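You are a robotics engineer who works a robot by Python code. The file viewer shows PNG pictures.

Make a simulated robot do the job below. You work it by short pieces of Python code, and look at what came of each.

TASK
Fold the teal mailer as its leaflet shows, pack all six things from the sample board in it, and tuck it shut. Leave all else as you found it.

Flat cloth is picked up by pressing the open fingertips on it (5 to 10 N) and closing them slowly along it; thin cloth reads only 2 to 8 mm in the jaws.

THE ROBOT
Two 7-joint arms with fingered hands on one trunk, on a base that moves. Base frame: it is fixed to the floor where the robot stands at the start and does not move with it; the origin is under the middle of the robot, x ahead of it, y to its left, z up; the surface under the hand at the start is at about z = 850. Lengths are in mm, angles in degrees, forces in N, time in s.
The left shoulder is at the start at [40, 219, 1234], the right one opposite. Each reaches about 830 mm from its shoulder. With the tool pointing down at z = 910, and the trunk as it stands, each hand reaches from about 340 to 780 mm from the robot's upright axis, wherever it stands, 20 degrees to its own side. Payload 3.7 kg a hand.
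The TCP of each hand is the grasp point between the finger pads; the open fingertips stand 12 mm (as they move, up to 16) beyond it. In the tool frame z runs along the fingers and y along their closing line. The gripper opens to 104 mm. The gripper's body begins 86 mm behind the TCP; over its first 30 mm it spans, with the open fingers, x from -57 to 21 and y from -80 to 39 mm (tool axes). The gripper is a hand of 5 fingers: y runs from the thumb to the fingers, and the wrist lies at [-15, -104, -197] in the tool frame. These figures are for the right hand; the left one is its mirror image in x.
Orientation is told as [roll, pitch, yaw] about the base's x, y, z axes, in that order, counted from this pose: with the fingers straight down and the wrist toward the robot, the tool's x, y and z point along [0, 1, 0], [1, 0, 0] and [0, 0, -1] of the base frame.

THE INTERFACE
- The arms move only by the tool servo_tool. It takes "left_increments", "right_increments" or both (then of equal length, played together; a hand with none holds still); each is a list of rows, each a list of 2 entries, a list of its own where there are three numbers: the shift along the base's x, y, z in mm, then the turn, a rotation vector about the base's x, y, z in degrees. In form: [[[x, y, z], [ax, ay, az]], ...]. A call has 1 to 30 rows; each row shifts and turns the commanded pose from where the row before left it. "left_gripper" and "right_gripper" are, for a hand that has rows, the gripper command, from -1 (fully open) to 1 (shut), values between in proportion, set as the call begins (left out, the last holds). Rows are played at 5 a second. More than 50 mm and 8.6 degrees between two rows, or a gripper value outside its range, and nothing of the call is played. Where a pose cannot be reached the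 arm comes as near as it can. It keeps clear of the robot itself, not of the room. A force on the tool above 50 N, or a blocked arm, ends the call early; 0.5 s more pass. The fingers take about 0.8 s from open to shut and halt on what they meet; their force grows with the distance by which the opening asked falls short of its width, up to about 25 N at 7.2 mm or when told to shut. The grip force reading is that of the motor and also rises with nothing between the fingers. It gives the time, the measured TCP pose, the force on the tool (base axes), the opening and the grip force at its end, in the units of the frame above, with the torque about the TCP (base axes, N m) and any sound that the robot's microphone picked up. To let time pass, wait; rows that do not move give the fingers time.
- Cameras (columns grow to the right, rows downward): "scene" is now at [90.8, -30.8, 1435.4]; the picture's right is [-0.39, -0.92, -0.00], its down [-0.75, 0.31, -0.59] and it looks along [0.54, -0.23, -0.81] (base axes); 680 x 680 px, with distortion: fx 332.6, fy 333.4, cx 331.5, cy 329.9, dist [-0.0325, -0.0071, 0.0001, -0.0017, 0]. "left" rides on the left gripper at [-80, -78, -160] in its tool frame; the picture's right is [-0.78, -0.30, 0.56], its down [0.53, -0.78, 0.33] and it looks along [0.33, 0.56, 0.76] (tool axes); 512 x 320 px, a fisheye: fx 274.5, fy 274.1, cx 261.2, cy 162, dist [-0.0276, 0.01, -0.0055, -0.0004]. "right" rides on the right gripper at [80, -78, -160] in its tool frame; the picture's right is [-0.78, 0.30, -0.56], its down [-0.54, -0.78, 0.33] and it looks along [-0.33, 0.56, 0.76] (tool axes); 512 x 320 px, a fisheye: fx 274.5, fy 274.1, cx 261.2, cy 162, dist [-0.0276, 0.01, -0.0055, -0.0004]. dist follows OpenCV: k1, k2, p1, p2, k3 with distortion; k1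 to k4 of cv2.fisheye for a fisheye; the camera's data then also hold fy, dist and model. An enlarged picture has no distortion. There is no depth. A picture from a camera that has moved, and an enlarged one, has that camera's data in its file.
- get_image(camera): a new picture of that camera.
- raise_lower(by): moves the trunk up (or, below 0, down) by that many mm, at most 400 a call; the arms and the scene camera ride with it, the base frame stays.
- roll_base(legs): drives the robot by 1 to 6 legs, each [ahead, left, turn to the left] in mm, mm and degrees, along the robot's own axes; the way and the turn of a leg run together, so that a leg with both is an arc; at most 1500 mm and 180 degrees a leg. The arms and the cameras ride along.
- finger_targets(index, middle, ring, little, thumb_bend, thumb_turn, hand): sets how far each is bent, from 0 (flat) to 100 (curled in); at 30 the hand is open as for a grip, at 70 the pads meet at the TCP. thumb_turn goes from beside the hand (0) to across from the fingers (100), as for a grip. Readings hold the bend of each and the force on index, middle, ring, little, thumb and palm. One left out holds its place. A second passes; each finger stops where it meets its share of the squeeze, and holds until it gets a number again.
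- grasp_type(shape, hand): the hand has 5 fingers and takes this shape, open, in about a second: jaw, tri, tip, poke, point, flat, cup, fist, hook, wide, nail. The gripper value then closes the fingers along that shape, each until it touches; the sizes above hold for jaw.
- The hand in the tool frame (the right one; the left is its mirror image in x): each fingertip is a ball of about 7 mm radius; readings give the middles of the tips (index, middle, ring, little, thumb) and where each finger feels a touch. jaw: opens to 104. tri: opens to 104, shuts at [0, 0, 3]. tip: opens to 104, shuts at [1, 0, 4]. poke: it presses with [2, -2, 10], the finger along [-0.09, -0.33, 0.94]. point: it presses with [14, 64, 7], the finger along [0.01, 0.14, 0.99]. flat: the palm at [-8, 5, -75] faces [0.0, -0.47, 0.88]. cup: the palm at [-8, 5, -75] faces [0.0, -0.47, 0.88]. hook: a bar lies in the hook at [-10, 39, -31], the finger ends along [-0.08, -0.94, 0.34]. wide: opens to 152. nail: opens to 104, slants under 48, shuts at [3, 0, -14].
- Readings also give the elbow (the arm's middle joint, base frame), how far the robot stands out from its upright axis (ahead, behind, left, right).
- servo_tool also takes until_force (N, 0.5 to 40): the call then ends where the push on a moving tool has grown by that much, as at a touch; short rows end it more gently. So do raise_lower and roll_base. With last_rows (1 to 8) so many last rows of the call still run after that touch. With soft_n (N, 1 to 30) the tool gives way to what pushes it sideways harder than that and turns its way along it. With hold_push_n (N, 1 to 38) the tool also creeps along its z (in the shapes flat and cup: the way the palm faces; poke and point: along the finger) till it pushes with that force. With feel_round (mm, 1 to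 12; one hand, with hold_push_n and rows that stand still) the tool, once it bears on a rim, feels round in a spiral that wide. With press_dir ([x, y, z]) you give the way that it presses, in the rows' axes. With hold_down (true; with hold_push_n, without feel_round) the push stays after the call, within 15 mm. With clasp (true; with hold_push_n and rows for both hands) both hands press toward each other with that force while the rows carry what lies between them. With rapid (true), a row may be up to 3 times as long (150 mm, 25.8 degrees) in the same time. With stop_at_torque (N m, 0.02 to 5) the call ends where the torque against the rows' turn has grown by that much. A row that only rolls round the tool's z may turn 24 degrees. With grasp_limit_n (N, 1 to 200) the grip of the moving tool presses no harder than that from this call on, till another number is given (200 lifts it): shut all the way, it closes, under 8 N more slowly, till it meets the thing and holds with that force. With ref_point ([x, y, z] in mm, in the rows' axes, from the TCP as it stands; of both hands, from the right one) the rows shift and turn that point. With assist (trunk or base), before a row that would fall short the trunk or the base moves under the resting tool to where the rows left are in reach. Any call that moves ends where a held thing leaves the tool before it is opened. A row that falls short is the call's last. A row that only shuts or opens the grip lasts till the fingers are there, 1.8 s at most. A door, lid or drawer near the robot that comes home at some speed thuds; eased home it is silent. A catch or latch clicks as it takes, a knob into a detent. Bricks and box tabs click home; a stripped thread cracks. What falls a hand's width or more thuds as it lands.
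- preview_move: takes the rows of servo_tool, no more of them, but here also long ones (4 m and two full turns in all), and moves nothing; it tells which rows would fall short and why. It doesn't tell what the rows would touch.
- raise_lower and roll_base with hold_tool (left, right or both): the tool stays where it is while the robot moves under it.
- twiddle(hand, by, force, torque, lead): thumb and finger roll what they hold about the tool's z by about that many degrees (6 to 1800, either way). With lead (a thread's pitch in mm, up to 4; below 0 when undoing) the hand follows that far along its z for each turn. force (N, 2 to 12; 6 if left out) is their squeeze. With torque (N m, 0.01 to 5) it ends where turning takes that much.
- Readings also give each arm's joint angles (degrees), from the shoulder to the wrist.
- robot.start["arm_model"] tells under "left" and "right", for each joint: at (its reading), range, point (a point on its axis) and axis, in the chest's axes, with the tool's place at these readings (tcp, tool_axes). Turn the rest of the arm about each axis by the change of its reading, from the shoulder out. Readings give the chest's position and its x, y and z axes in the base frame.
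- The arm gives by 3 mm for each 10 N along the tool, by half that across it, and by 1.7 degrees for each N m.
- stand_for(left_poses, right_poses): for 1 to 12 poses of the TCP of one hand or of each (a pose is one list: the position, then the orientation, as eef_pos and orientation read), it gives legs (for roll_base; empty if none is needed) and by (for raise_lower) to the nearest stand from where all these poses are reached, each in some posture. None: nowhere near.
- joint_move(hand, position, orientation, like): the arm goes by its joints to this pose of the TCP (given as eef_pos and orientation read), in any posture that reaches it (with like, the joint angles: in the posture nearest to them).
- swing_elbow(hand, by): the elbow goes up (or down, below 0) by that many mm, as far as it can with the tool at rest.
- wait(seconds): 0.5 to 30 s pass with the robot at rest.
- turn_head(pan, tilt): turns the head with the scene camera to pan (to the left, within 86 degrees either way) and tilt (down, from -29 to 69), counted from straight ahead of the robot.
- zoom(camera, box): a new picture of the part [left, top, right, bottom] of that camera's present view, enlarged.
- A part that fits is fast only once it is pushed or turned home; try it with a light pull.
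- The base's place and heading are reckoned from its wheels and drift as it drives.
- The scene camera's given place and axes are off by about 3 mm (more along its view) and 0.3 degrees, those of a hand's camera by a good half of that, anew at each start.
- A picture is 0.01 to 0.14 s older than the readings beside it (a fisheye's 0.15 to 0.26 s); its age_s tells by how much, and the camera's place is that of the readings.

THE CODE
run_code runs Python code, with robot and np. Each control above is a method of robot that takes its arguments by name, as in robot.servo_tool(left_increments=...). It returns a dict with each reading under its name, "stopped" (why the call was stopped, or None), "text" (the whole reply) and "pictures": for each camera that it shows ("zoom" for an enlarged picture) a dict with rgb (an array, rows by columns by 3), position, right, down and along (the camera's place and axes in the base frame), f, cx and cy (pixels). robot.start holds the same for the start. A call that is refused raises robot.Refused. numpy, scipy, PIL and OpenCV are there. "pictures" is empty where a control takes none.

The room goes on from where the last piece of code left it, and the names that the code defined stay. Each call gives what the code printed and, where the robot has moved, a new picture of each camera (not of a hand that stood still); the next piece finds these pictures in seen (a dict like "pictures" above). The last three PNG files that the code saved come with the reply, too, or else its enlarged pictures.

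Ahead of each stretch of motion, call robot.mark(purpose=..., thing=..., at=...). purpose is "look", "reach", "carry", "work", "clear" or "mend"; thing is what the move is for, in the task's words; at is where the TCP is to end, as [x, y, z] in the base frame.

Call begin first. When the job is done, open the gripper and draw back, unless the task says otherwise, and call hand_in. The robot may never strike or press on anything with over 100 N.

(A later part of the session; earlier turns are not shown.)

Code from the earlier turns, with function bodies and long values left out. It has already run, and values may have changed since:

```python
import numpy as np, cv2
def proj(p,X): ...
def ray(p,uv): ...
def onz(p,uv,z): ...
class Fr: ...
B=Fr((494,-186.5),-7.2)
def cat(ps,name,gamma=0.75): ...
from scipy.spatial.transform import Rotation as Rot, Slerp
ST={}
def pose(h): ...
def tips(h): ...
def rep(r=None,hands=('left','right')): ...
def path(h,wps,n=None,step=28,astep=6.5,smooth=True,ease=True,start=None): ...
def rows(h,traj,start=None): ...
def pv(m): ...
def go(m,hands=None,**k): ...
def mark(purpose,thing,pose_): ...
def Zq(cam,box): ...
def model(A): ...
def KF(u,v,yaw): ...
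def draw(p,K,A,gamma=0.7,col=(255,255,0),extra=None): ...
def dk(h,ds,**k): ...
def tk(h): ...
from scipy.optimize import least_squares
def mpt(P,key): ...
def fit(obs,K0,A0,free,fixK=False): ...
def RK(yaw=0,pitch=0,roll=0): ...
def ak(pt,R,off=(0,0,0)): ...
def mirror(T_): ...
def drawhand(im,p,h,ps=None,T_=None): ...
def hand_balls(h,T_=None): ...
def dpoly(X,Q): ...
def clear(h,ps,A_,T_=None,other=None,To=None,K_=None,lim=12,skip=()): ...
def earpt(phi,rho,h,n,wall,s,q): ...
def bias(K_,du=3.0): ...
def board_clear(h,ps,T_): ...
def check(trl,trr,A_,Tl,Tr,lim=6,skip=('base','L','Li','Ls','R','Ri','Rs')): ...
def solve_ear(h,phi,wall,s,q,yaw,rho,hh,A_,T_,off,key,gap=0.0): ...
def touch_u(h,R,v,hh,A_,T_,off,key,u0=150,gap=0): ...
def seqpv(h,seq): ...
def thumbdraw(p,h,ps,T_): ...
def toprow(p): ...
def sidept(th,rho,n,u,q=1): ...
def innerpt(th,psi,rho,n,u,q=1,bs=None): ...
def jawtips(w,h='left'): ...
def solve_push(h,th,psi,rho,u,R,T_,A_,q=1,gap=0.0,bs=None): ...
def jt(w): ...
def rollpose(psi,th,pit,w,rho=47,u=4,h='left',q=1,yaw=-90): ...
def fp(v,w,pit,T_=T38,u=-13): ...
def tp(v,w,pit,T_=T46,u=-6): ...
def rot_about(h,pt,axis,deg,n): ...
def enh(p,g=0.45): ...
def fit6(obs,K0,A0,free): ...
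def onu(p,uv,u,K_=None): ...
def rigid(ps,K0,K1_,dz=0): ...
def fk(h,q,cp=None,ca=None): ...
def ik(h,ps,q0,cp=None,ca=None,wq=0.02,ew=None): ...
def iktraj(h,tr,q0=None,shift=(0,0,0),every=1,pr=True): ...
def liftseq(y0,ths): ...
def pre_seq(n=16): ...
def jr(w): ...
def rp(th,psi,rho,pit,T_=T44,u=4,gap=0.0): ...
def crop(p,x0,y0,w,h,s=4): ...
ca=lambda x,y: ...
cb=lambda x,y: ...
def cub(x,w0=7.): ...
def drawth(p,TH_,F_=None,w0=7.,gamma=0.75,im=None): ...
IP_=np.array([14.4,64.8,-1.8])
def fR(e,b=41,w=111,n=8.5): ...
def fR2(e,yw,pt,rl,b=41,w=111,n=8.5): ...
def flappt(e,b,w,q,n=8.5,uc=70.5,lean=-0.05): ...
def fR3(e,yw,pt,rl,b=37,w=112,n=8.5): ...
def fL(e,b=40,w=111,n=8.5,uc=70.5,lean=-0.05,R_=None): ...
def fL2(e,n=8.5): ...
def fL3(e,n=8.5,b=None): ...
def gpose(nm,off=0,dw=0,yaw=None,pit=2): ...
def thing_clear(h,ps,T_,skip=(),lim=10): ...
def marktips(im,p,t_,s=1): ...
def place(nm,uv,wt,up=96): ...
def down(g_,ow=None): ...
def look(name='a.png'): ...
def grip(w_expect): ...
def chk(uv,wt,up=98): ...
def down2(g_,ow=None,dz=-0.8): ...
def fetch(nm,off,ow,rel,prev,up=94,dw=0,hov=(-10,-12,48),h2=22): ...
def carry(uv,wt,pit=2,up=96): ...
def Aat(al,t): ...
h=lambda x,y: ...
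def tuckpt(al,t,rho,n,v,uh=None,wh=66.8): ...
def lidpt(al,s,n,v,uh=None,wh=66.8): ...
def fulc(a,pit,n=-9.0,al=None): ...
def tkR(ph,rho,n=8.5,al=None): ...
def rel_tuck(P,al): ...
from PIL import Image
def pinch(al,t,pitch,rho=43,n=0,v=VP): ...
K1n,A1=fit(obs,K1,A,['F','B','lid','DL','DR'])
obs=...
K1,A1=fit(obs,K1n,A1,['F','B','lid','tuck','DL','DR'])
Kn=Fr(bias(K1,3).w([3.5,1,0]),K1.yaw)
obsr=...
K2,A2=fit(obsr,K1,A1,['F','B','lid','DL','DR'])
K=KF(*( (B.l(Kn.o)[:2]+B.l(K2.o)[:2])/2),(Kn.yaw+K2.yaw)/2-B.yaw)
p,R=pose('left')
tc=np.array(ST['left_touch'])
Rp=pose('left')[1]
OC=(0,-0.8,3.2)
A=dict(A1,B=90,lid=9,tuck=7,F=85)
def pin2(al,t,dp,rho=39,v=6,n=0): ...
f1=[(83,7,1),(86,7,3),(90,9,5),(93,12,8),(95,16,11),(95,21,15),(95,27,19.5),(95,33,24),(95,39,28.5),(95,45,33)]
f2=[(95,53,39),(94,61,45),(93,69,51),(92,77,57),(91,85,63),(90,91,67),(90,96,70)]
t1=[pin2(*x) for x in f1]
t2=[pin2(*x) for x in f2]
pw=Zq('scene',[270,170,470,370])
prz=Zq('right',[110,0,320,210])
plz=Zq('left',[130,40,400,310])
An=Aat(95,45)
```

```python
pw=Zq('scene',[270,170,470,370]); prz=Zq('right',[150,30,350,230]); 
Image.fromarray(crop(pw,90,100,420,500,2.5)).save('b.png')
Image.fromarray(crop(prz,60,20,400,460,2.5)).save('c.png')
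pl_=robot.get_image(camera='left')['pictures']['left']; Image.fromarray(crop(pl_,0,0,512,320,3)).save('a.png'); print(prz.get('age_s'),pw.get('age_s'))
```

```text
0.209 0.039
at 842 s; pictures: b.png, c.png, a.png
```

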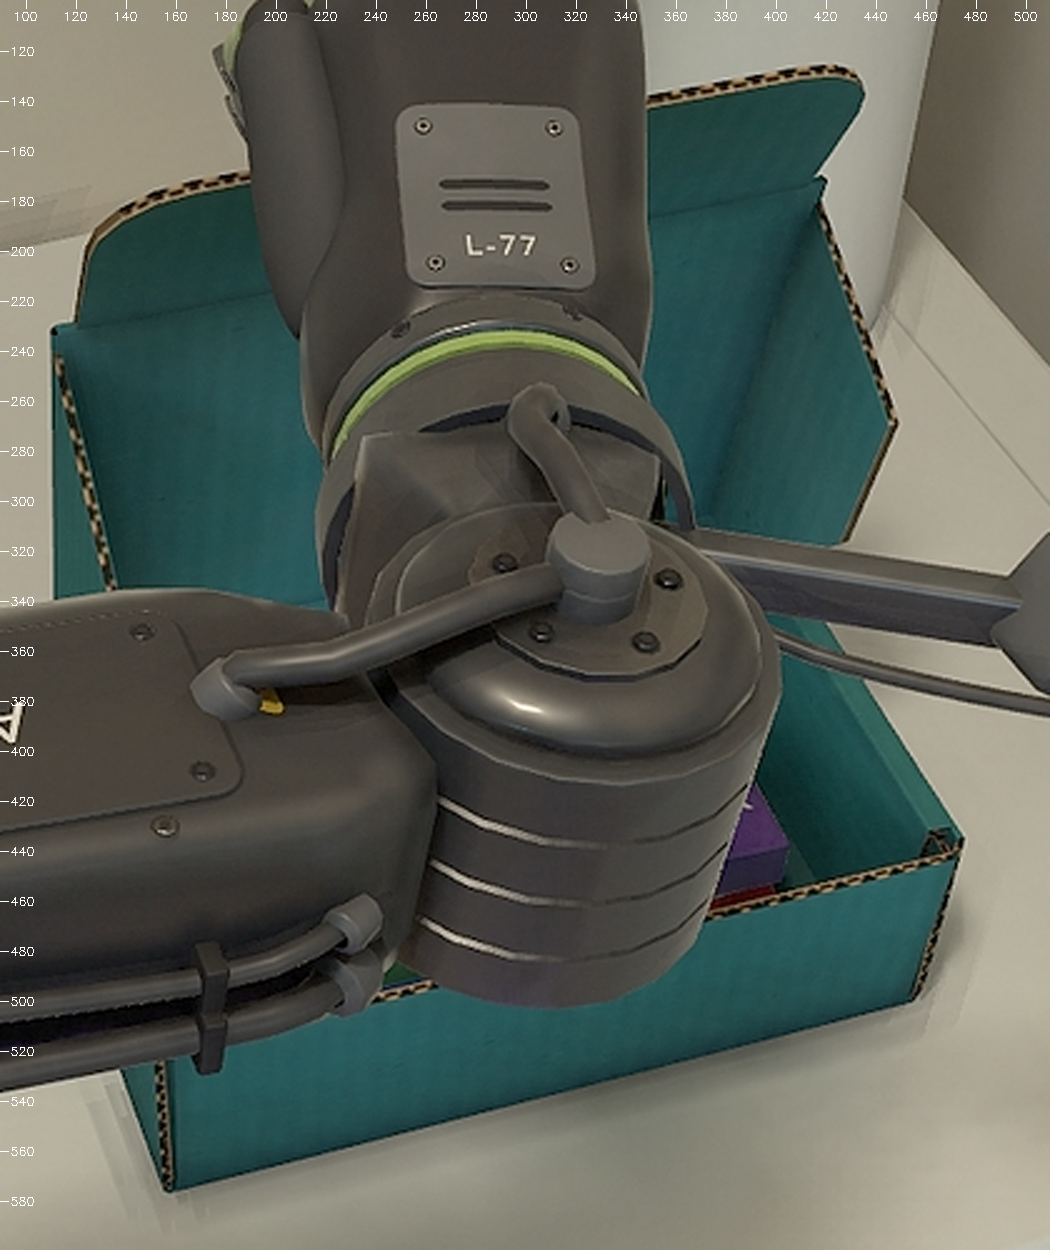

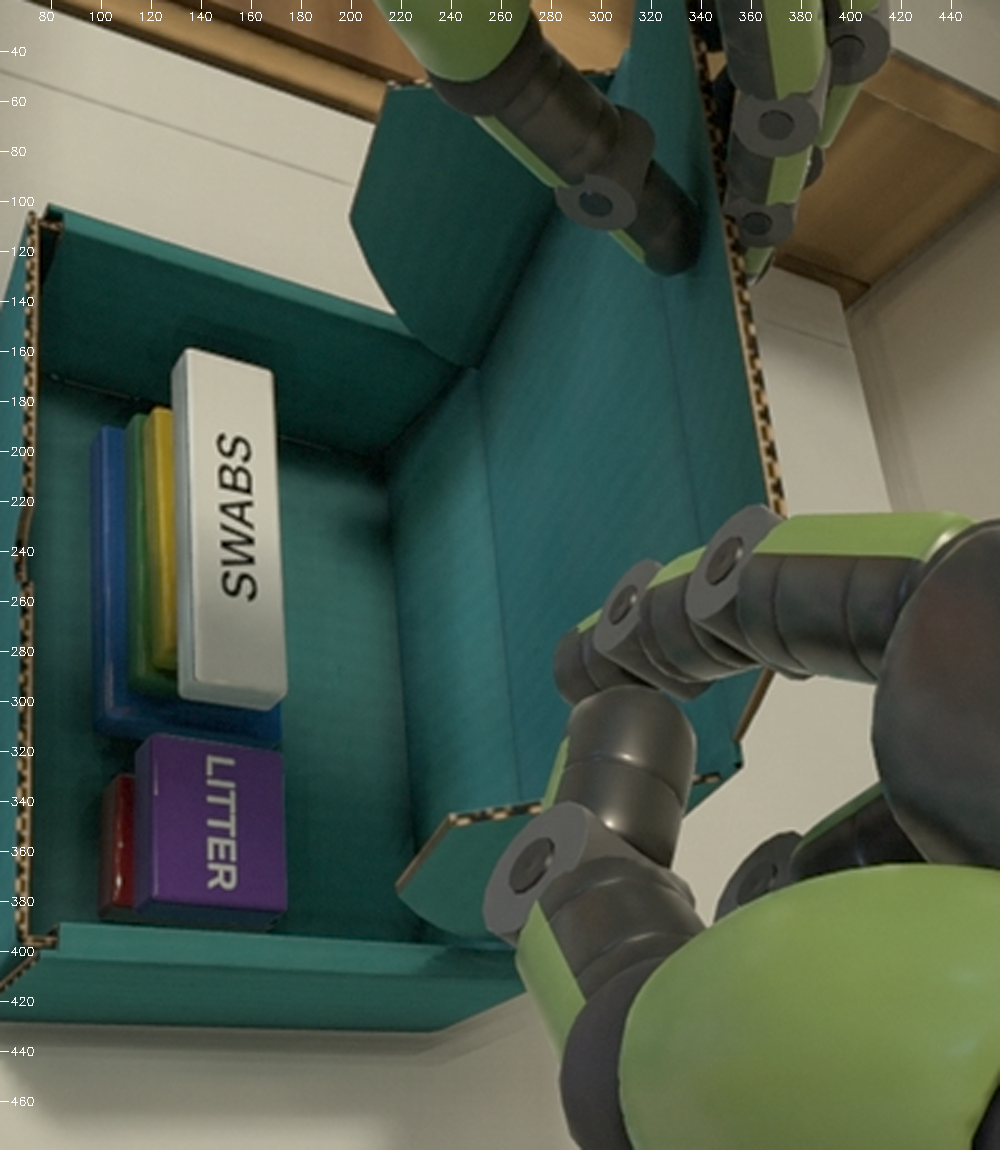

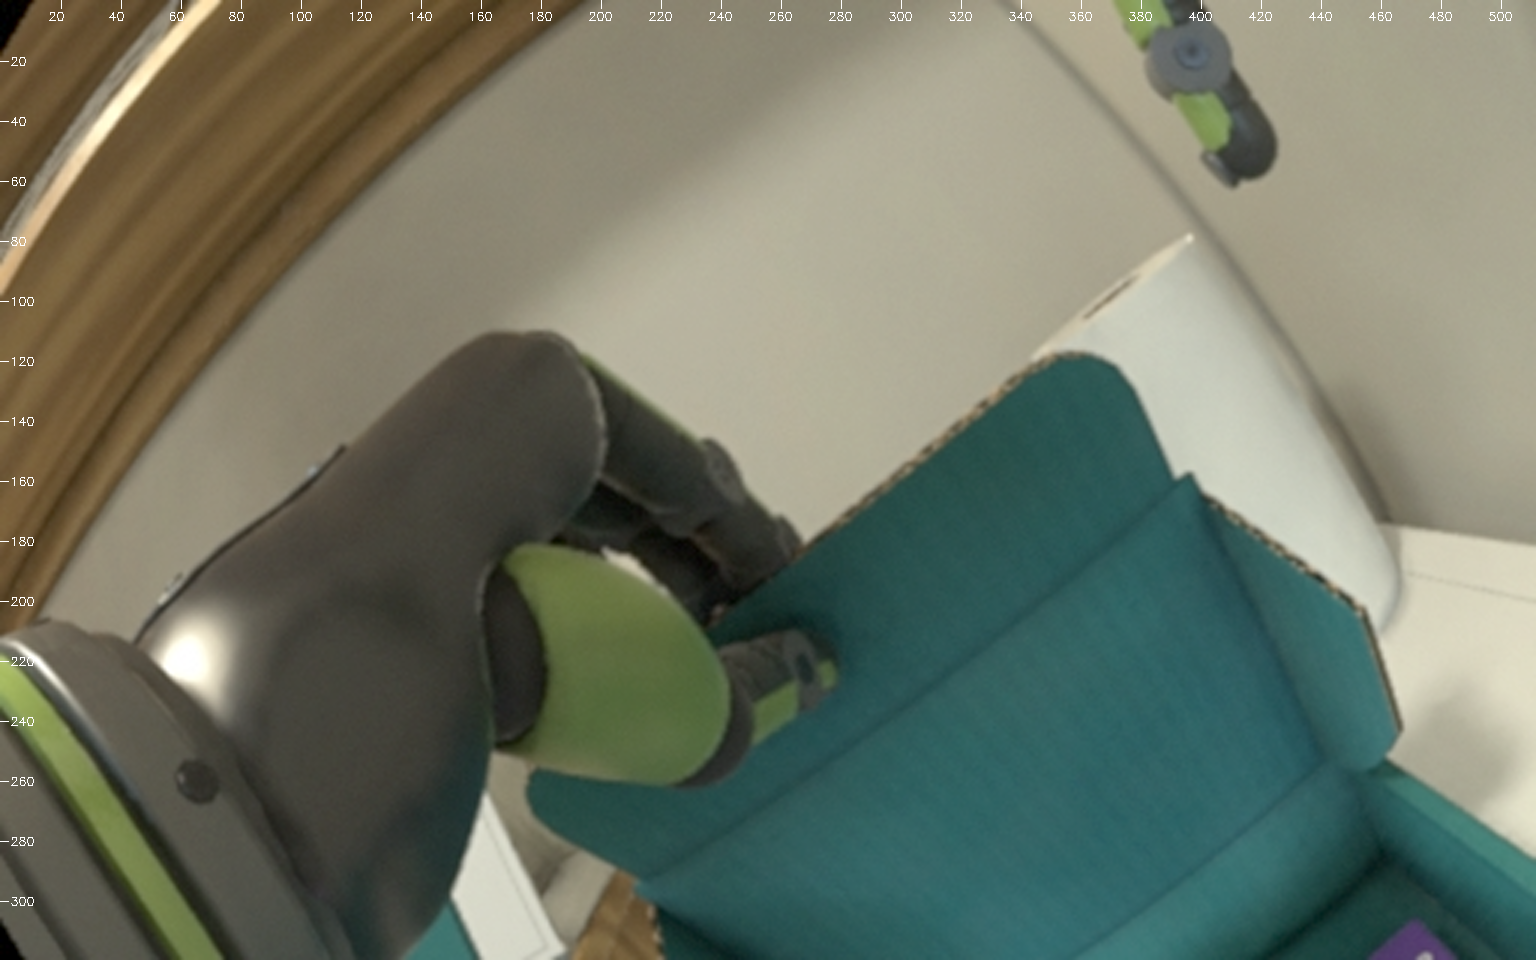

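```python
def fit2(obs,K0,A0,free,tilt0=0.):
    k0=np.r_[B.l(K0.o)[:2],K0.yaw-B.yaw]
    def X_(x,key):
        A_=dict(A0); A_.update(dict(zip(free,x[4:]))); Q=mpt(model(A_),key); e=np.array([70.,0,0]) if x[3]>=0 else np.array([-70.,0,0])
        return KF(*x[:3]).w(Rot.from_euler('y',x[3],degrees=True).apply(Q-e)+e)
    def res(x):
        out=[]
        for p,uv,key in obs:
            X=X_(x,key); o,d=ray(p,uv); out+=list((X-o)-((X-o)@d)*d)
        return np.r_[out,(x[:3]-k0)*0.01]
    s=least_squares(res,np.r_[k0,tilt0,[A0.get(f,0) for f in free]])
    A_=dict(A0); A_.update(dict(zip(free,s.x[4:])))
    print('K',np.round(s.x[:3],1),'tilt back',round(s.x[3],1),{f:round(float(A_[f]),1) for f in free},'res',np.round(np.linalg.norm(s.fun[:-3].reshape(-1,3),axis=1),1))
    return KF(*s.x[:3]),A_,s.x[3]
obs=[(pw,(469,438),('F',1)),(pw,(159,575),('F',3)),(pw,(454,499),('F',0)),(pw,(111,232),('lid',2)),(pw,(419,171),('lid',1)),(pw,(448,268),('DR',4)),(pw,(429,315),('DR',3)),(pw,(434,137),('tuck',1)),(pw,(125,200),('tuck',6)),(pw,(400,129),('tuck',3))]
Ka,Aa,ta=fit2(obs[:-1],K1,dict(A,lid=10,tuck=25),['lid','tuck'],1.)
obsr=[(prz,(69,394),('F',1)),(prz,(73,106),('F',2)),(prz,(237,431),('B',0)),(prz,(240,347),('DR',4)),(prz,(219,374),('DR',3)),(prz,(214,54),('DL',4)),(prz,(200,106),('DL',3)),(prz,(356,327),('lid',1))]
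Kb,Ab,tb=fit2(obsr,K,dict(A,lid=10,tuck=25),['lid'],1.)
print(np.round(B.l(Fr(bias(Ka,3).w([3.5,1,0]),Ka.yaw).o),1))
p,R=pose('left'); tc=np.array(ST['left_touch']); print(np.round(Kb.l(tc@R.T+p),1)); print(np.array(ST['left_moment'])@Kb.R, np.array(ST['left_force'])@Kb.R)
```

```text
K [39.2 -9.6 -2.6] tilt back 0.1 {'lid': 15.0, 'tuck': 15.0} res [2.7 0.8 1.5 0.8 1.4 1.1 1.6 0.8 0.9]
K [ 46.2 -12.1  -3.5] tilt back -2.3 {'lid': 12.6} res [2.  1.6 2.  0.9 0.4 0.8 0.8 1.4]
[ 45.5 -10.    0. ]
[[ 14.6   2.7 234.5]
 [ 16.4  18.3 231.8]
 [ 15.5  34.9 233.8]
 [  9.2  50.1 244.5]
 [ 15.    8.7 229.7]]
[0.14727907 0.19054888 0.04      ] [ 0.0855021   0.62664934 -0.8       ]
at 842 s; pictures: none, as the robot has not moved
```

```python
Kb2,Ab2=fit(obsr,Kb,dict(A,lid=14,tuck=17),['lid','F','DL','DR'])
K1=Ka; K=KF(45.5,-11,-3.0); A=dict(A,lid=15,tuck=17,B=90)
print({k:v for k,v in ST.items() if 'stand' in k or 'robot x' in k or 'trunk' in k})
print('axis in room',np.round(B.l([-3.4,133.8,0])))
ps_=robot.get_image(camera='scene')['pictures']['scene']
for nm,uv in dict(doorL=(268,421),doorR=(503,345),gapL=(264,406),gapR=(490,329),backL=(226,248)).items(): print(nm,np.round(B.l(onz(ps_,uv,B.o[2]))))
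p,R=pose('left'); print('tool axes in K',np.round(K.R.T@R,2))
for u_,yw,pt in [(-10,58,5),(-10,52,5),(-25,55,8),(-25,60,10),(-35,55,5)]:
    ps=ak((u_,-104,76),RK(yw,pt),IP_); trr=path('right',[ak((u_-5,-112,150),RK(yw,pt),IP_),ps])
    q=iktraj('right',trr,pr=False); q,e,el=ik('right',ps,q,np.array(ST['chest position']))
    print(u_,yw,pt,np.round(q),round(e,1),np.round(el),'wrist',np.round(B.l(ps[0]+ps[1]@np.array([-15,-104,-197.]))),clear('right',ps,A,lim=15,skip=('R','Ri','Rs','BR','FR','base')))
```

```text
K [ 48.4 -11.1  -3.2] {'lid': 15.7, 'F': 80.7, 'DL': 82.6, 'DR': 88.5} res [1.3 1.  2.3 0.5 0.8 0.6 0.9 1. ]
{'trunk travel left (down, up)': [-472.0, -1.0], 'robot x, y, heading': [-3.4, 133.7, -18.2], 'stands out': [650.0, 284.0, 274.0, 515.0]}
axis in room [-534.  255. -850.]
doorL [-168.  246.   -0.]
doorR [-183. -277.    0.]
gapL [-136.  246.    0.]
gapR [-135. -278.    0.]
backL [366. 233.   0.]
tool axes in K [[ 0.23  0.58  0.78]
 [ 0.97 -0.2  -0.14]
 [ 0.07  0.79 -0.61]]
-10 58 5 [  80.   40. -101.   38.  -36.   63.   94.] 0.0 [-321. -199.  338.] wrist [ -52. -283.  256.] {'DR': ('index2', 14)}
-10 52 5 [  81.   45. -103.   49.  -38.   54.  103.] 0.0 [-343. -219.  347.] wrist [ -69. -273.  256.] {'DR': ('index2', 14)}
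-25 55 8 [  79.   47. -101.   50.  -35.   56.   97.] 0.0 [-353. -225.  341.] wrist [ -81. -285.  246.] {}
-25 60 10 [ 77.  42. -99.  39. -32.  64.  88.] 0.0 [-334. -208.  329.] wrist [ -69. -297.  239.] {}
-35 55 5 [  82.   49. -104.   55.  -38.   54.  101.] 0.0 [-360. -231.  351.] wrist [ -86. -277.  256.] {}
at 842 s; pictures: none, as the robot has not moved
```

```python
K=KF(46.5,-11,-3.0)
print(np.round(K.l(tips('right')[0]),1), np.round(np.array(ST['right_fingertips'])[0],1))
RS=RK(55,6)
trr=path('right',[ak((-22,-116,170),RK(57,4),IP_),ak((-24,-105,94),RS,IP_)]); print(len(trr))
check(None,trr,A,None,None,lim=10)
seqpv('right',trr)
mark('reach','right wall of the teal mailer, to hold it',ak((-24,-104,76),RS,IP_))
r=go({'right_increments':rows('right',trr)},hands=('left','right')); tk('right')
pw=Zq('scene',[290,190,490,390]); prz=Zq('right',[160,40,360,240])
cat([marktips(draw(pw,K1,A,1),pw,tips('right')[:1]),marktips(draw(prz,K,A,1),prz,tips('right')[:1]),prz],'a.png')
```

```text
[ -47.  -117.2  258.4] [13.7 62.   0.1]
9
every row is in reach
t 844.6 stopped: None {}
  >> ["right joints allow a turn about the tool's z of: [40.0, -20.0]", 'stops so far: 1']
left tcp [ 59.5  -4.3 233.3] rpy [  6.6 -52.3 -21.6] F [ 0.2 -0.6 -0.9] w 0.0 ff [17.1, 6.6, 0.8, 2.1, 27.2, 0.0] elbow [-160.  363.  313.] q [ 77.  -4. -94.  76. -14. -76.  93.]
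right tcp [ -12.6 -173.7   85.3] rpy [ 0.1 -5.7 52. ] F [1.  0.6 0.1] w 96.1 ff [0.0, 0.0, 0.0, 0.0, 0.0, 0.1] elbow [-358. -227.  356.] q [  83.   48. -102.   54.  -40.   56.  103.]
right K index [ -26.4 -107.1   91.4] thumb [ -49.2 -132.8  114.9] F [1.  0.7 0.1]
at 845 s; pictures: scene, right, a.png
```

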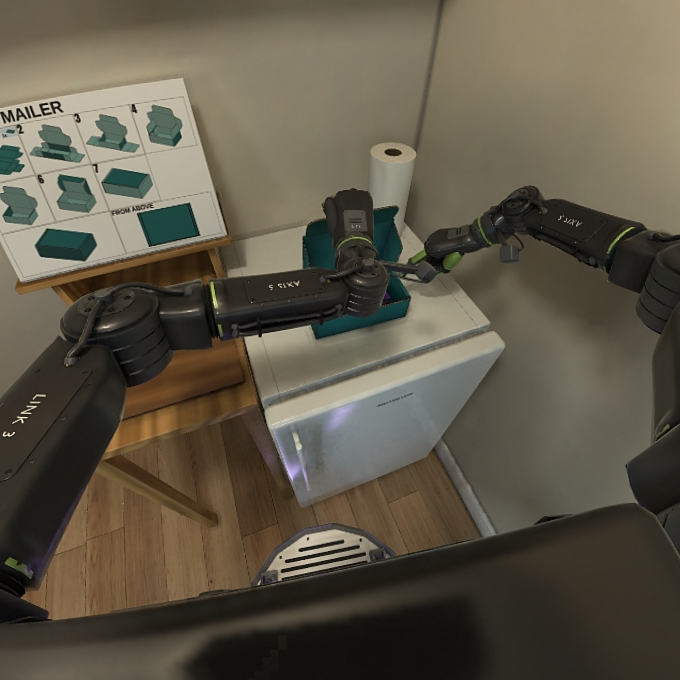

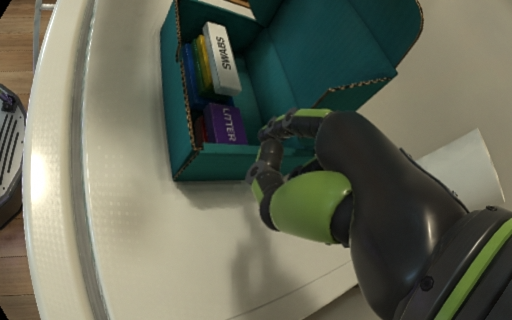

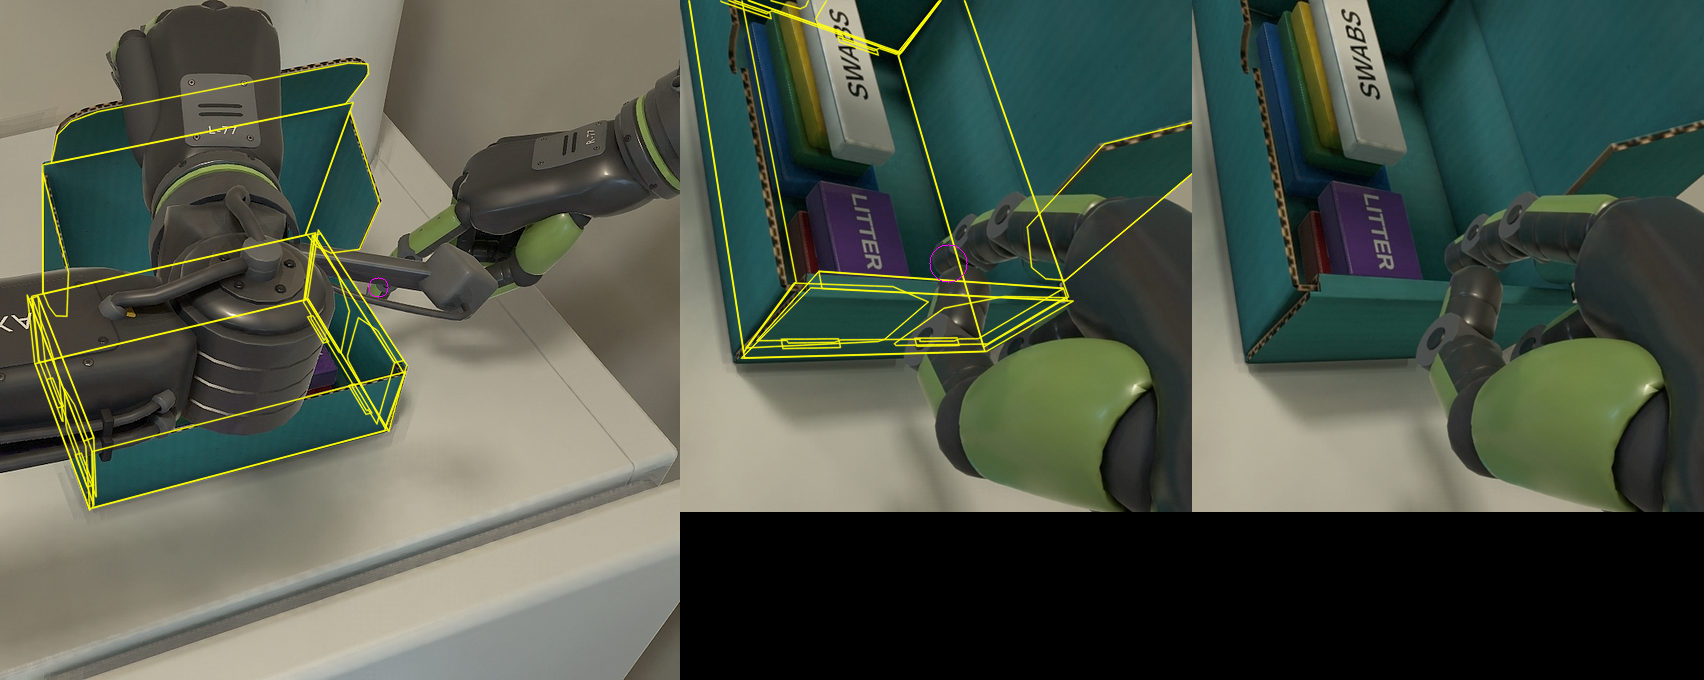

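```python
prz2=Zq('right',[190,120,270,200]); Image.fromarray(crop(prz2,0,0,512,512,2)).save('a.png')
pw2=Zq('scene',[370,260,430,320]); Image.fromarray(crop(pw2,0,0,680,680,1.5)).save('b.png')
```

```text
at 845 s; pictures: a.png, b.png
```

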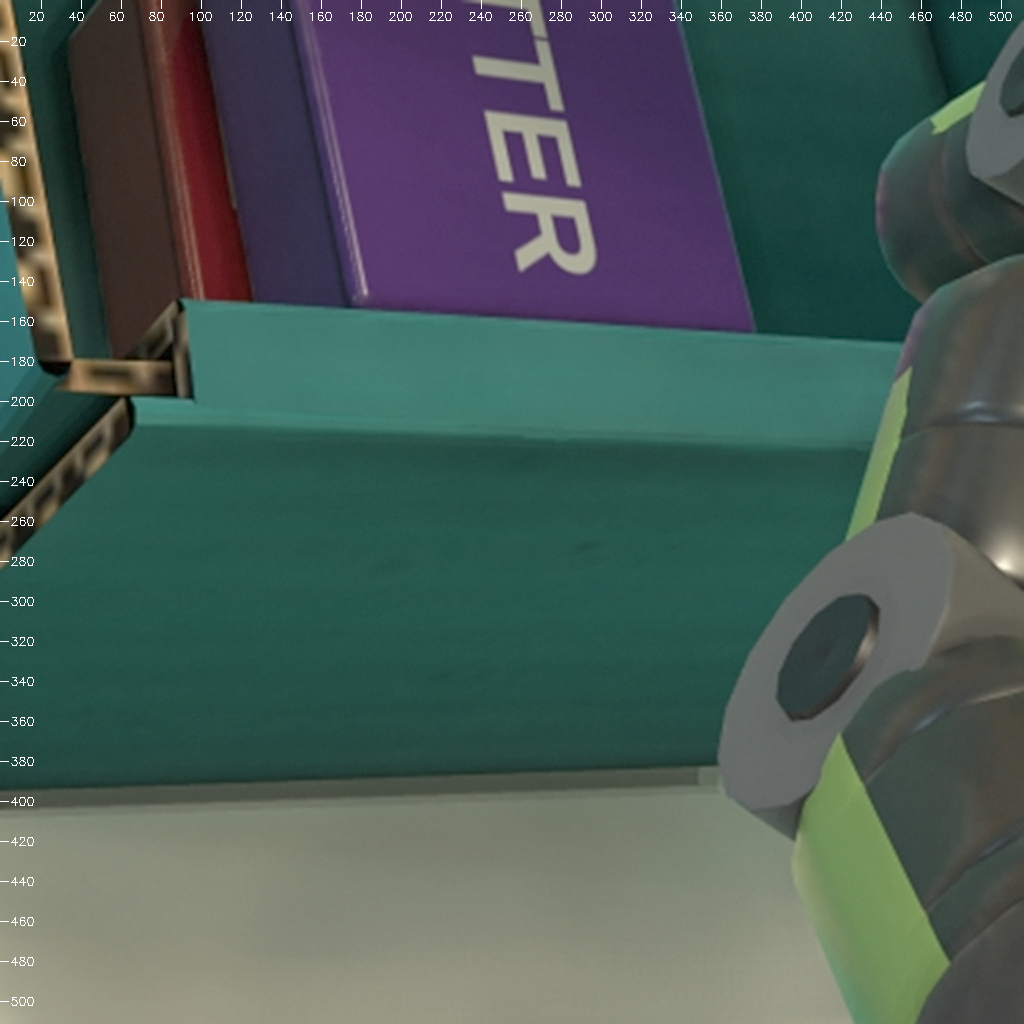

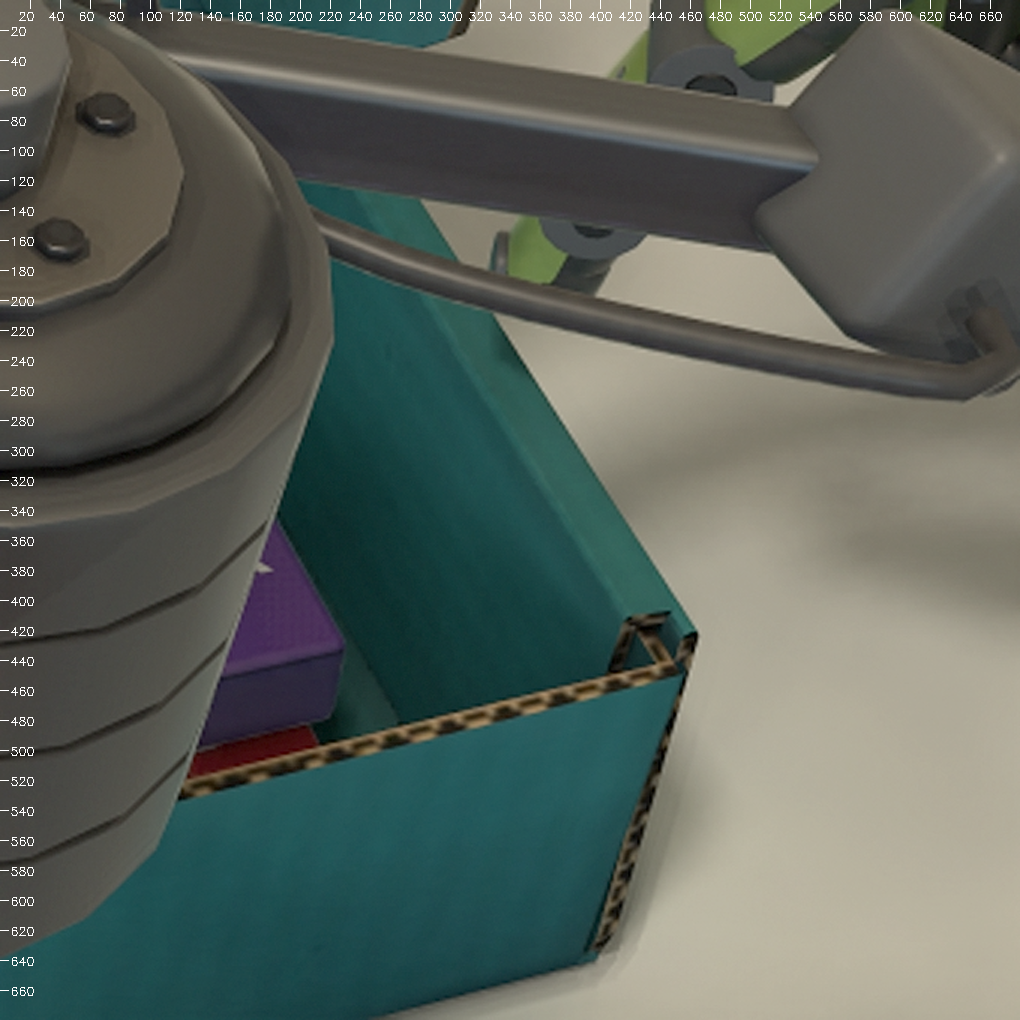

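```python
z0=B.o[2]
for w_ in (67,68.5):
    print(w_,[np.round(K.l(onz(prz2,uv,z0+w_))[:2],1).tolist() for uv in [(95,150),(440,171),(95,212),(430,225)]])
print('bottom',[np.round(K.l(onz(prz2,uv,z0+0.5))[:2],1).tolist() for uv in [(5,394),(350,383)]])
print('scene', [np.round(K.l(onz(pw2,uv,z0+68))[:2],1).tolist() for uv in [(418,410),(290,232),(463,420),(345,235)]])
print(np.round(K.l(tips('right')[0]),1), np.round(proj(prz2,tips('right')[0])), np.round(proj(pw2,tips('right')[0])))
```

```text
67 [[-68.9, -101.7], [-13.4, -101.4], [-70.6, -110.4], [-18.0, -110.3]]
68.5 [[-69.8, -102.5], [-14.7, -102.2], [-71.5, -111.1], [-19.3, -111.1]]
bottom [[-54.3, -109.5], [12.2, -109.6]]
scene [[-72.5, -100.0], [-20.1, -97.1], [-77.6, -107.1], [-24.3, -107.3]]
[ -26.4 -107.1   91.4] [481. 121.] [369. 155.]
at 845 s; pictures: none, as the robot has not moved
```

```python
r=dk('right',[(0.5,1.6,-5),(0.3,0.6,-5),(0,0,-4),(0,0,-3),(0,0,-2.5),(0,0,-2),(0,0,-2),(0,0,-2),(0,0,-2)],until_force=10); tk('right'); print(ST['right_touch'])
rep(None,['left'])
prz=Zq('right',[160,40,360,240]); cat([marktips(draw(prz,K,A,1),prz,tips('right')[:1]),Zq('scene',[370,260,430,320])],'a.png')
```

```text
t 847.3 stopped: stopped in row 9 (right hand): the force on the tool changed by as much as was asked; the commanded pose now lies on the row's line, as far along as the tool got {}
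  >> ["right joints allow a turn about the tool's z of: [40.0, -20.0]", 'stops so far: 1', "stopped in row 9 (right hand): the force on the tool changed by as much as was asked; the commanded pose now lies on the row's line, as far along as the tool got"]
right tcp [ -10.6 -170.    66.6] rpy [ 0.1 -6.8 52.1] F [0.4 0.6 2.8] w 96.1 ff [2.9, 0.1, 0.1, 0.1, 0.1, 0.1] elbow [-355. -222.  346.] q [  80.   47. -100.   51.  -38.   56.  100.]
right K index [ -24.2 -103.9   74. ] thumb [ -47.7 -129.5   96.7] F [0.4 0.6 2.8]
[[14.1, 61.8, 5.1], None, None, None, None]
left tcp [ 59.6  -4.4 232.6] rpy [  6.6 -52.4 -21.7] F [-0.5 -0.3 -1. ] w 0.0 ff [16.3, 7.0, 2.3, 2.4, 28.4, 0.0] elbow [-162.  362.  309.] q [ 76.  -4. -95.  75. -14. -75.  93.]
at 847 s; pictures: scene, right, a.png
```

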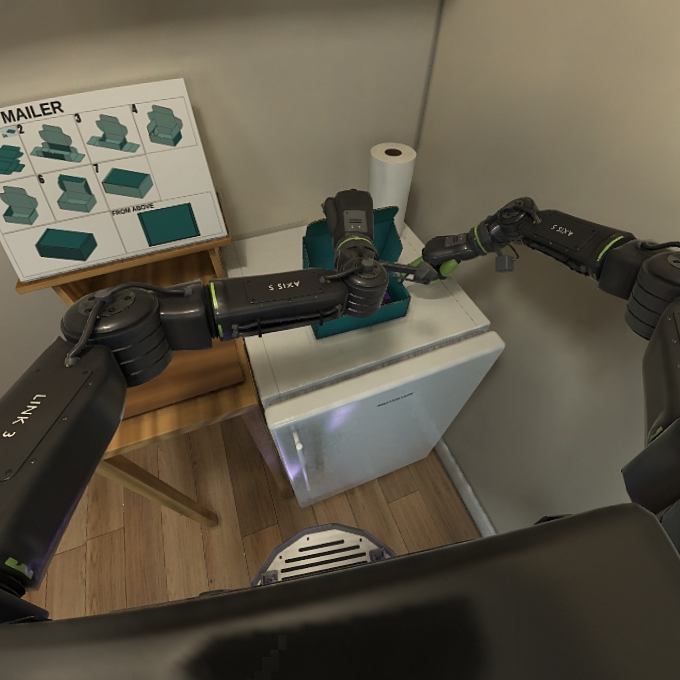

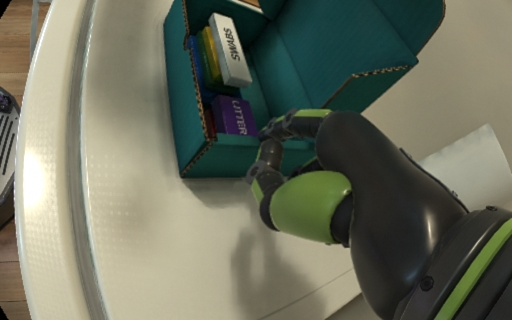

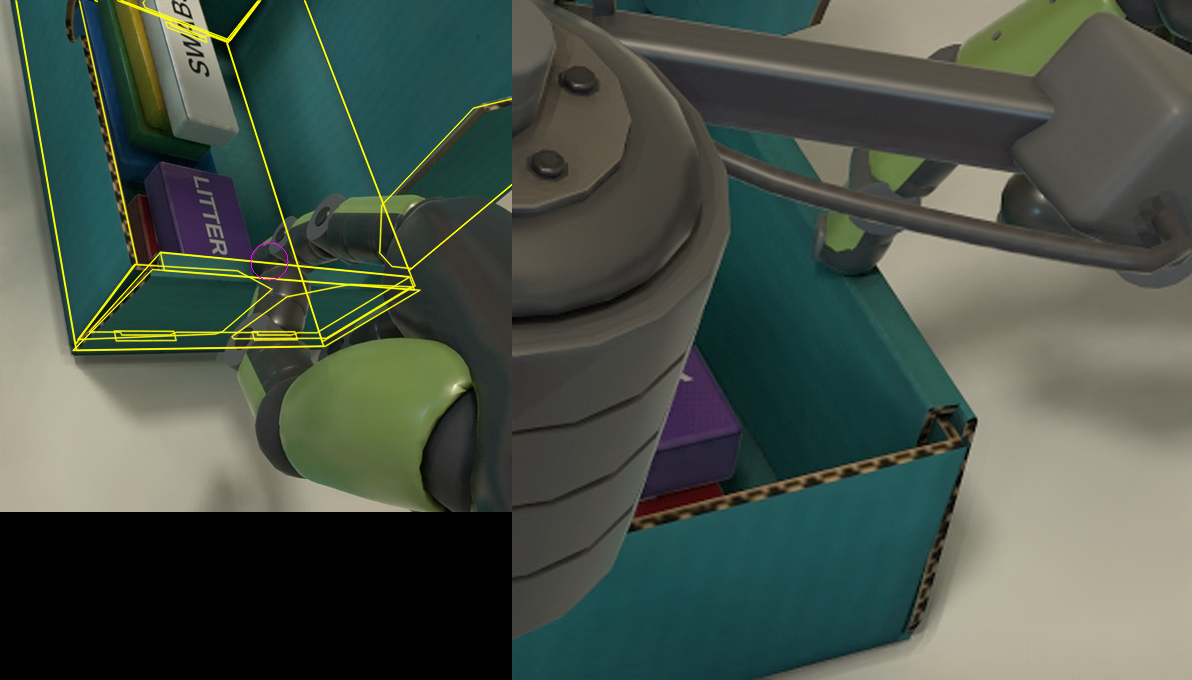

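```python
mark('work','teal mailer, held down on its right wall',pose('right'))
r=go({'right_increments':[[[0,0,0],[0,0,0]]]*4},hold_push_n=13,hold_down=True,press_dir=[0,0,-1]); tk('right')
Kold=KF(5.1,-1.7,-9.75); Rrel=Kold.R.T@Rp
p,Rc=pose('left'); Pc=K.l(p+Rc@np.array(OC)); print('P',np.round(Pc,1),rel_tuck(Pc,75))
d=Pc[[0,2]]-tuckpt(75,0,0,0,0)[[0,2]]; print(np.hypot(*d),75-np.degrees(np.arctan2(d[1],-d[0])))
Rend=K.R@Rot.from_euler('y',-60,degrees=True).as_matrix()@Rrel
sl=Slerp([0,1],Rot.from_matrix([Rc,Rend]))
f3=[(76,17,.03),(78,22,.10),(80,28,.19),(82,35,.29),(84,42,.39),(85,49,.49)]
f4=[(86,56,.59),(86,63,.68),(86,70,.77),(86,77,.86),(86,83,.93),(86,88,.98),(86,91,1.)]
def pin3(al,t,s): return ak(tuckpt(al,t,40-s,0,Pc[1]),sl(s).as_matrix(),OC)
t3=[pin3(*x) for x in f3]; t4=[pin3(*x) for x in f4]
iktraj('left',t3+t4,every=4)
for x,ps in zip(f3+f4,t3+t4):
    c=clear('left',ps,Aat(x[0],x[1]),lim=6); c.pop('tuck',None)
    print(x,np.round(K.l(ps[0])),c)
seqpv('left',t3+t4)
```

```text
t 848.4 stopped: None {}
  >> ["right joints allow a turn about the tool's z of: [40.0, -20.0]", 'stops so far: 1']
right tcp [  -8.8 -171.6   64.3] rpy [-0.1 -7.3 51.9] F [-0.5 -1.3 10.6] w 0.0 ff [10.3, 0.0, 0.0, 0.0, 0.0, 0.0] elbow [-352. -224.  337.] q [  79.   47. -100.   50.  -38.   56.   99.]
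right K index [ -22.  -102.4   72.7] thumb [ -45.9 -131.1   94.6] F [-0.5 -1.3 10.6]
P [ 14.3   7.7 231.4] (np.float64(47.46653922166373), np.float64(39.56700534273772))
40.46971598358748 15.409139682406185
0 q [ 76.  -5. -95.  74. -15. -75.  94.] err 0.0 elbow [-161.  360.  310.]
4 q [  74.   -8. -100.   66.  -25.  -77.  100.] err 0.0 elbow [-172.  344.  297.]
8 q [  70.  -13. -106.   56.  -36.  -82.  108.] err 0.0 elbow [-191.  320.  275.]
12 q [  66.  -18. -110.   44.  -41.  -84.  114.] err 0.0 elbow [-212.  300.  258.]
(76, 17, 0.03) [ 14.   8. 234.] {}
(78, 22, 0.1) [ 17.   8. 234.] {}
(80, 28, 0.19) [ 19.   8. 233.] {}
(82, 35, 0.29) [ 21.   8. 231.] {}
(84, 42, 0.39) [ 24.   8. 229.] {}
(85, 49, 0.49) [ 23.   8. 226.] {}
(86, 56, 0.59) [ 23.   8. 222.] {}
(86, 63, 0.68) [ 21.   8. 218.] {}
(86, 70, 0.77) [ 20.   8. 213.] {}
(86, 77, 0.86) [ 19.   8. 208.] {}
(86, 83, 0.93) [ 18.   8. 204.] {}
(86, 88, 0.98) [ 18.   8. 201.] {}
(86, 91, 1.0) [ 18.   8. 199.] {}
every row is in reach
at 848 s; pictures: scene, right
```

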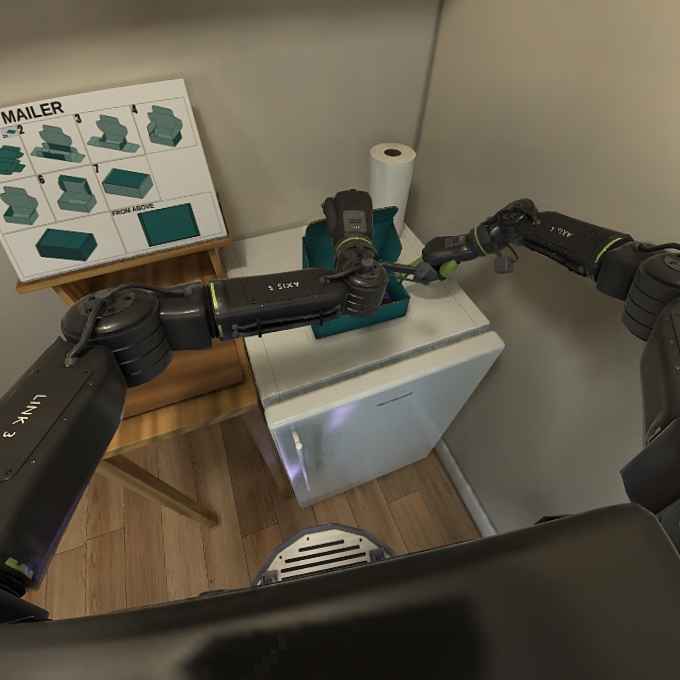

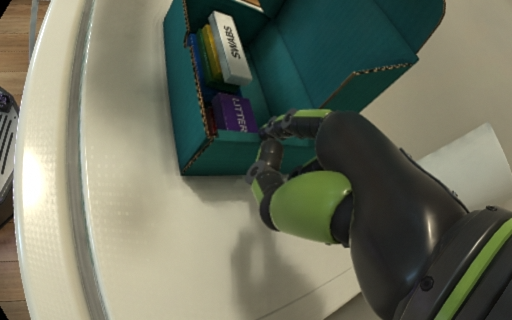

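```python
mark('work','tuck of the teal mailer',t4[-1])
r=go({'left_increments':rows('left',t3)},hands=('left','right'),until_force=25); tk('left'); tk('right'); print(np.round(np.array(ST['left_moment'])@K.R,2),ST['left_touch'])
pw=Zq('scene',[270,170,470,370]); prf=robot.get_image(camera='right')['pictures']['right']; plz=Zq('left',[130,40,450,320])
An=Aat(85,49)
cat([draw(pw,K1,An,1),marktips(draw(prf,K,An,1),prf,tips('left')),draw(plz,K,An,1)],'a.png')
```

```text
t 850.1 stopped: None {}
  >> ["left joints allow a turn about the tool's z of: [100.0, -30.0]", 'stops so far: 1']
left tcp [ 69.1  -4.9 231.5] rpy [ 13.7 -65.4 -24.2] F [-1.5  4.   3.4] w 0.0 ff [16.1, 7.9, 2.4, 5.2, 31.0, 0.1] elbow [-183.  344.  275.] q [ 69.  -8. -95.  65. -34. -77.  98.]
right tcp [  -9.9 -170.2   63.6] rpy [-0.1 -7.6 51.7] F [ 0.5 -0.8 12.1] w 95.8 ff [11.7, 0.1, 0.0, 0.0, 0.0, 0.1] elbow [-350. -223.  340.] q [  79.   47. -100.   50.  -37.   56.   98.]
left K index [ 27.4   1.1 235.8] thumb [ 21.1   8.6 224.5] F [-1.7  4.   3.4]
right K index [ -22.8 -104.1   72.5] thumb [ -47.1 -130.    94.1] F [ 0.6 -0.8 12.1]
[ 0.14  0.25 -0.17] [[-6.3, 3.5, 2.0], [10.2, 0.1, 2.3], [26.7, -2.2, -3.0], [43.8, 0.1, -14.3], [1.0, -3.8, 4.0]]
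at 850 s; pictures: scene, right, left, a.png
```

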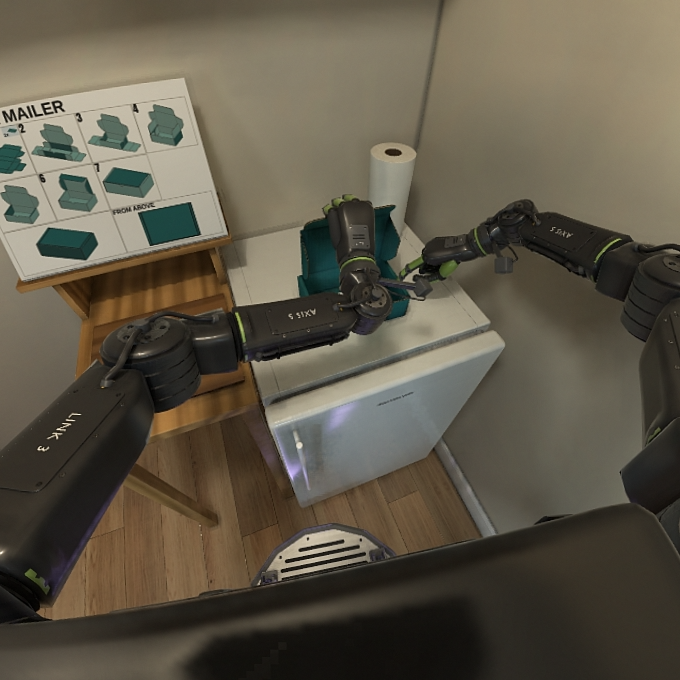

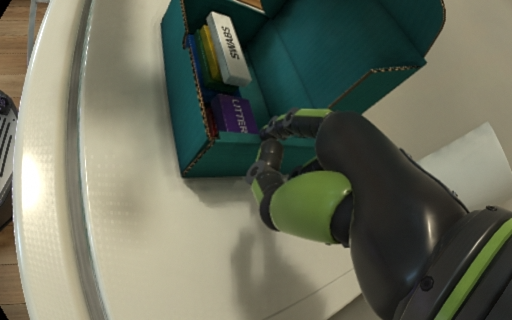

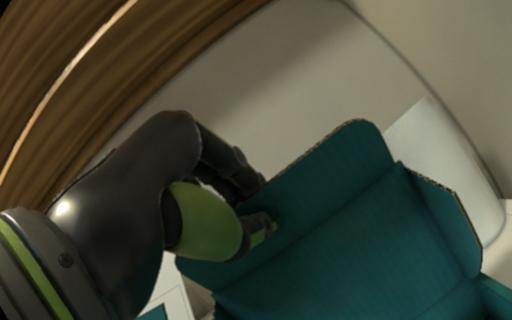

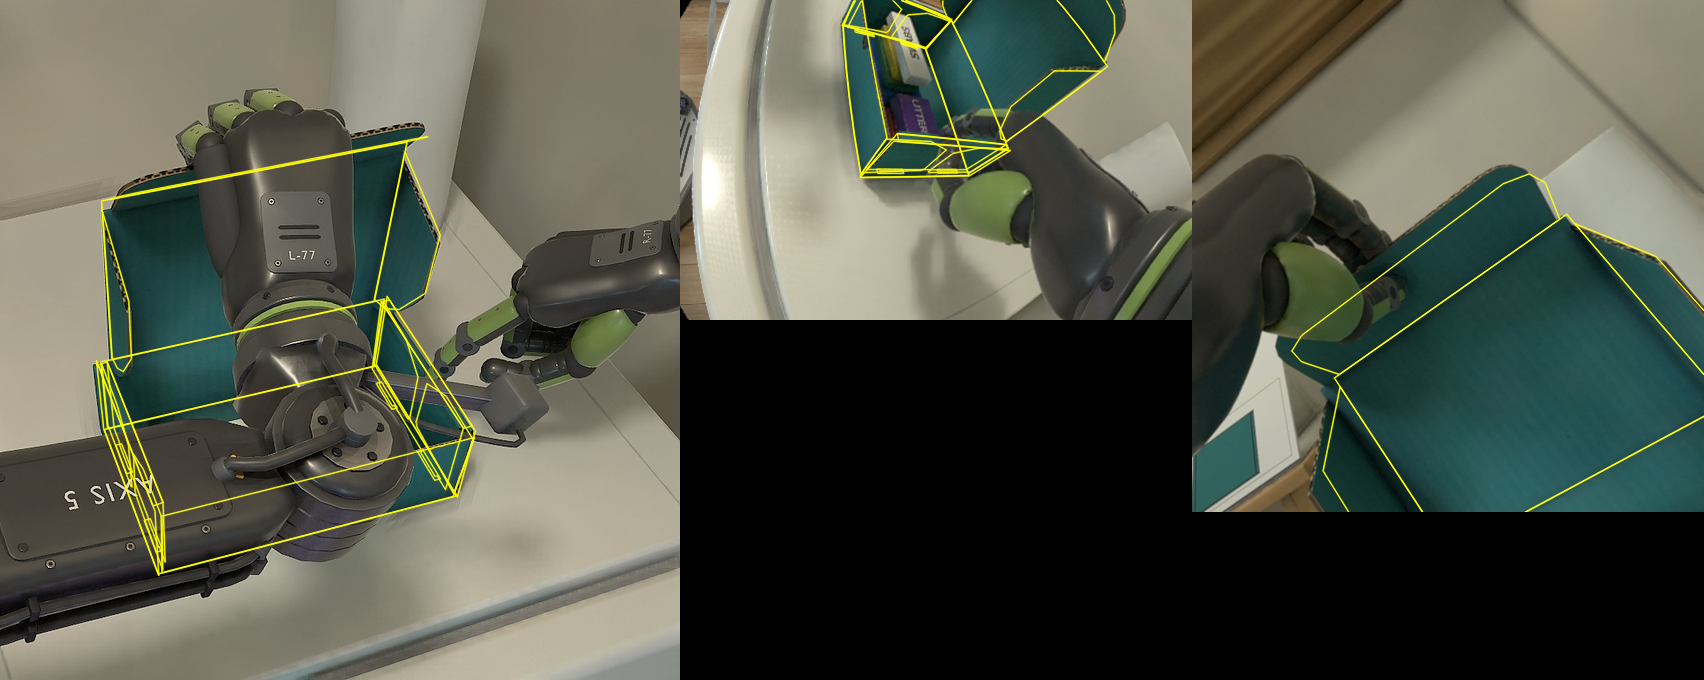

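```python
R49=sl(0.49).as_matrix()
def pin4(al,t,dp,v): return ak(tuckpt(al,t,39,0,v),Rot.from_rotvec(-K.R[:,1]*dp,degrees=True).as_matrix()@R49,OC)
f4=[(85,53,1.5,9),(86,60,4,10),(86,68,6.5,10),(86,76,9,10),(86,84,11.5,10),(86,91,13.5,10),(86,96,15,10),(86,99,16,10)]
t4=[pin4(*x) for x in f4]
for x,ps in zip(f4,t4):
    c=clear('left',ps,Aat(x[0],x[1]),lim=6); c.pop('tuck',None)
    if c: print(x,np.round(K.l(ps[0])),c)
rw=rows('left',t4,start=t3[-1]); r=robot.preview_move(left_increments=rw); print(r['text'][:300])
r=go({'left_increments':rw},hands=('left','right'),until_force=25); tk('left'); tk('right'); print(np.round(np.array(ST['left_moment'])@K.R,2),ST['left_touch'])
pw=Zq('scene',[270,170,470,370]); prf=robot.get_image(camera='right')['pictures']['right']; plz=Zq('left',[130,40,450,320])
An=Aat(86,92)
cat([draw(pw,K1,An,1),marktips(draw(prf,K,An,1),prf,tips('left')),draw(plz,K,An,1)],'a.png')
```

```text
every row is in reach
left fingertips at the last pose, as now bent (base frame): [[563.0, -205.0, 1049.0], [567.0, -189.0, 1048.0], [569.0, -172.0, 1049.0], [561.0, -154.0, 1055.0], [561.0, -197.0, 1036.0]]
t 852.1 stopped: None {}
  >> ["left joints allow a turn about the tool's z of: [130.0, -10.0]", 'stops so far: 1']
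left tcp [ 64.3  -4.1 199.9] rpy [ 46.6 -79.1 -55.9] F [-1.3 -1.   6.8] w 0.0 ff [14.8, 10.4, 2.0, 0.0, 20.6, 0.0] elbow [-220.  323.  231.] q [ 59. -14. -96.  47. -61. -78. 111.]
right tcp [  -9.6 -170.4   63.9] rpy [ 0.  -7.9 51.7] F [ 0.3 -0.3 12.7] w 0.2 ff [13.0, 0.1, 0.0, 0.0, 0.0, 0.0] elbow [-349. -220.  336.] q [ 79.  46. -99.  50. -37.  56.  98.]
left K index [ 21.2   1.2 203.7] thumb [ 19.9   9.5 192.6] F [-1.2 -1.   6.8]
right K index [ -23.5 -102.5   73.4] thumb [ -46.9 -130.4   94.5] F [ 0.3 -0.2 12.7]
[ 0.   -0.08  0.02] [[-5.9, 1.4, 3.0], [9.6, -1.7, 3.5], [27.1, -3.8, 1.5], None, [2.2, -2.4, 2.5]]
at 852 s; pictures: scene, right, left, a.png
```

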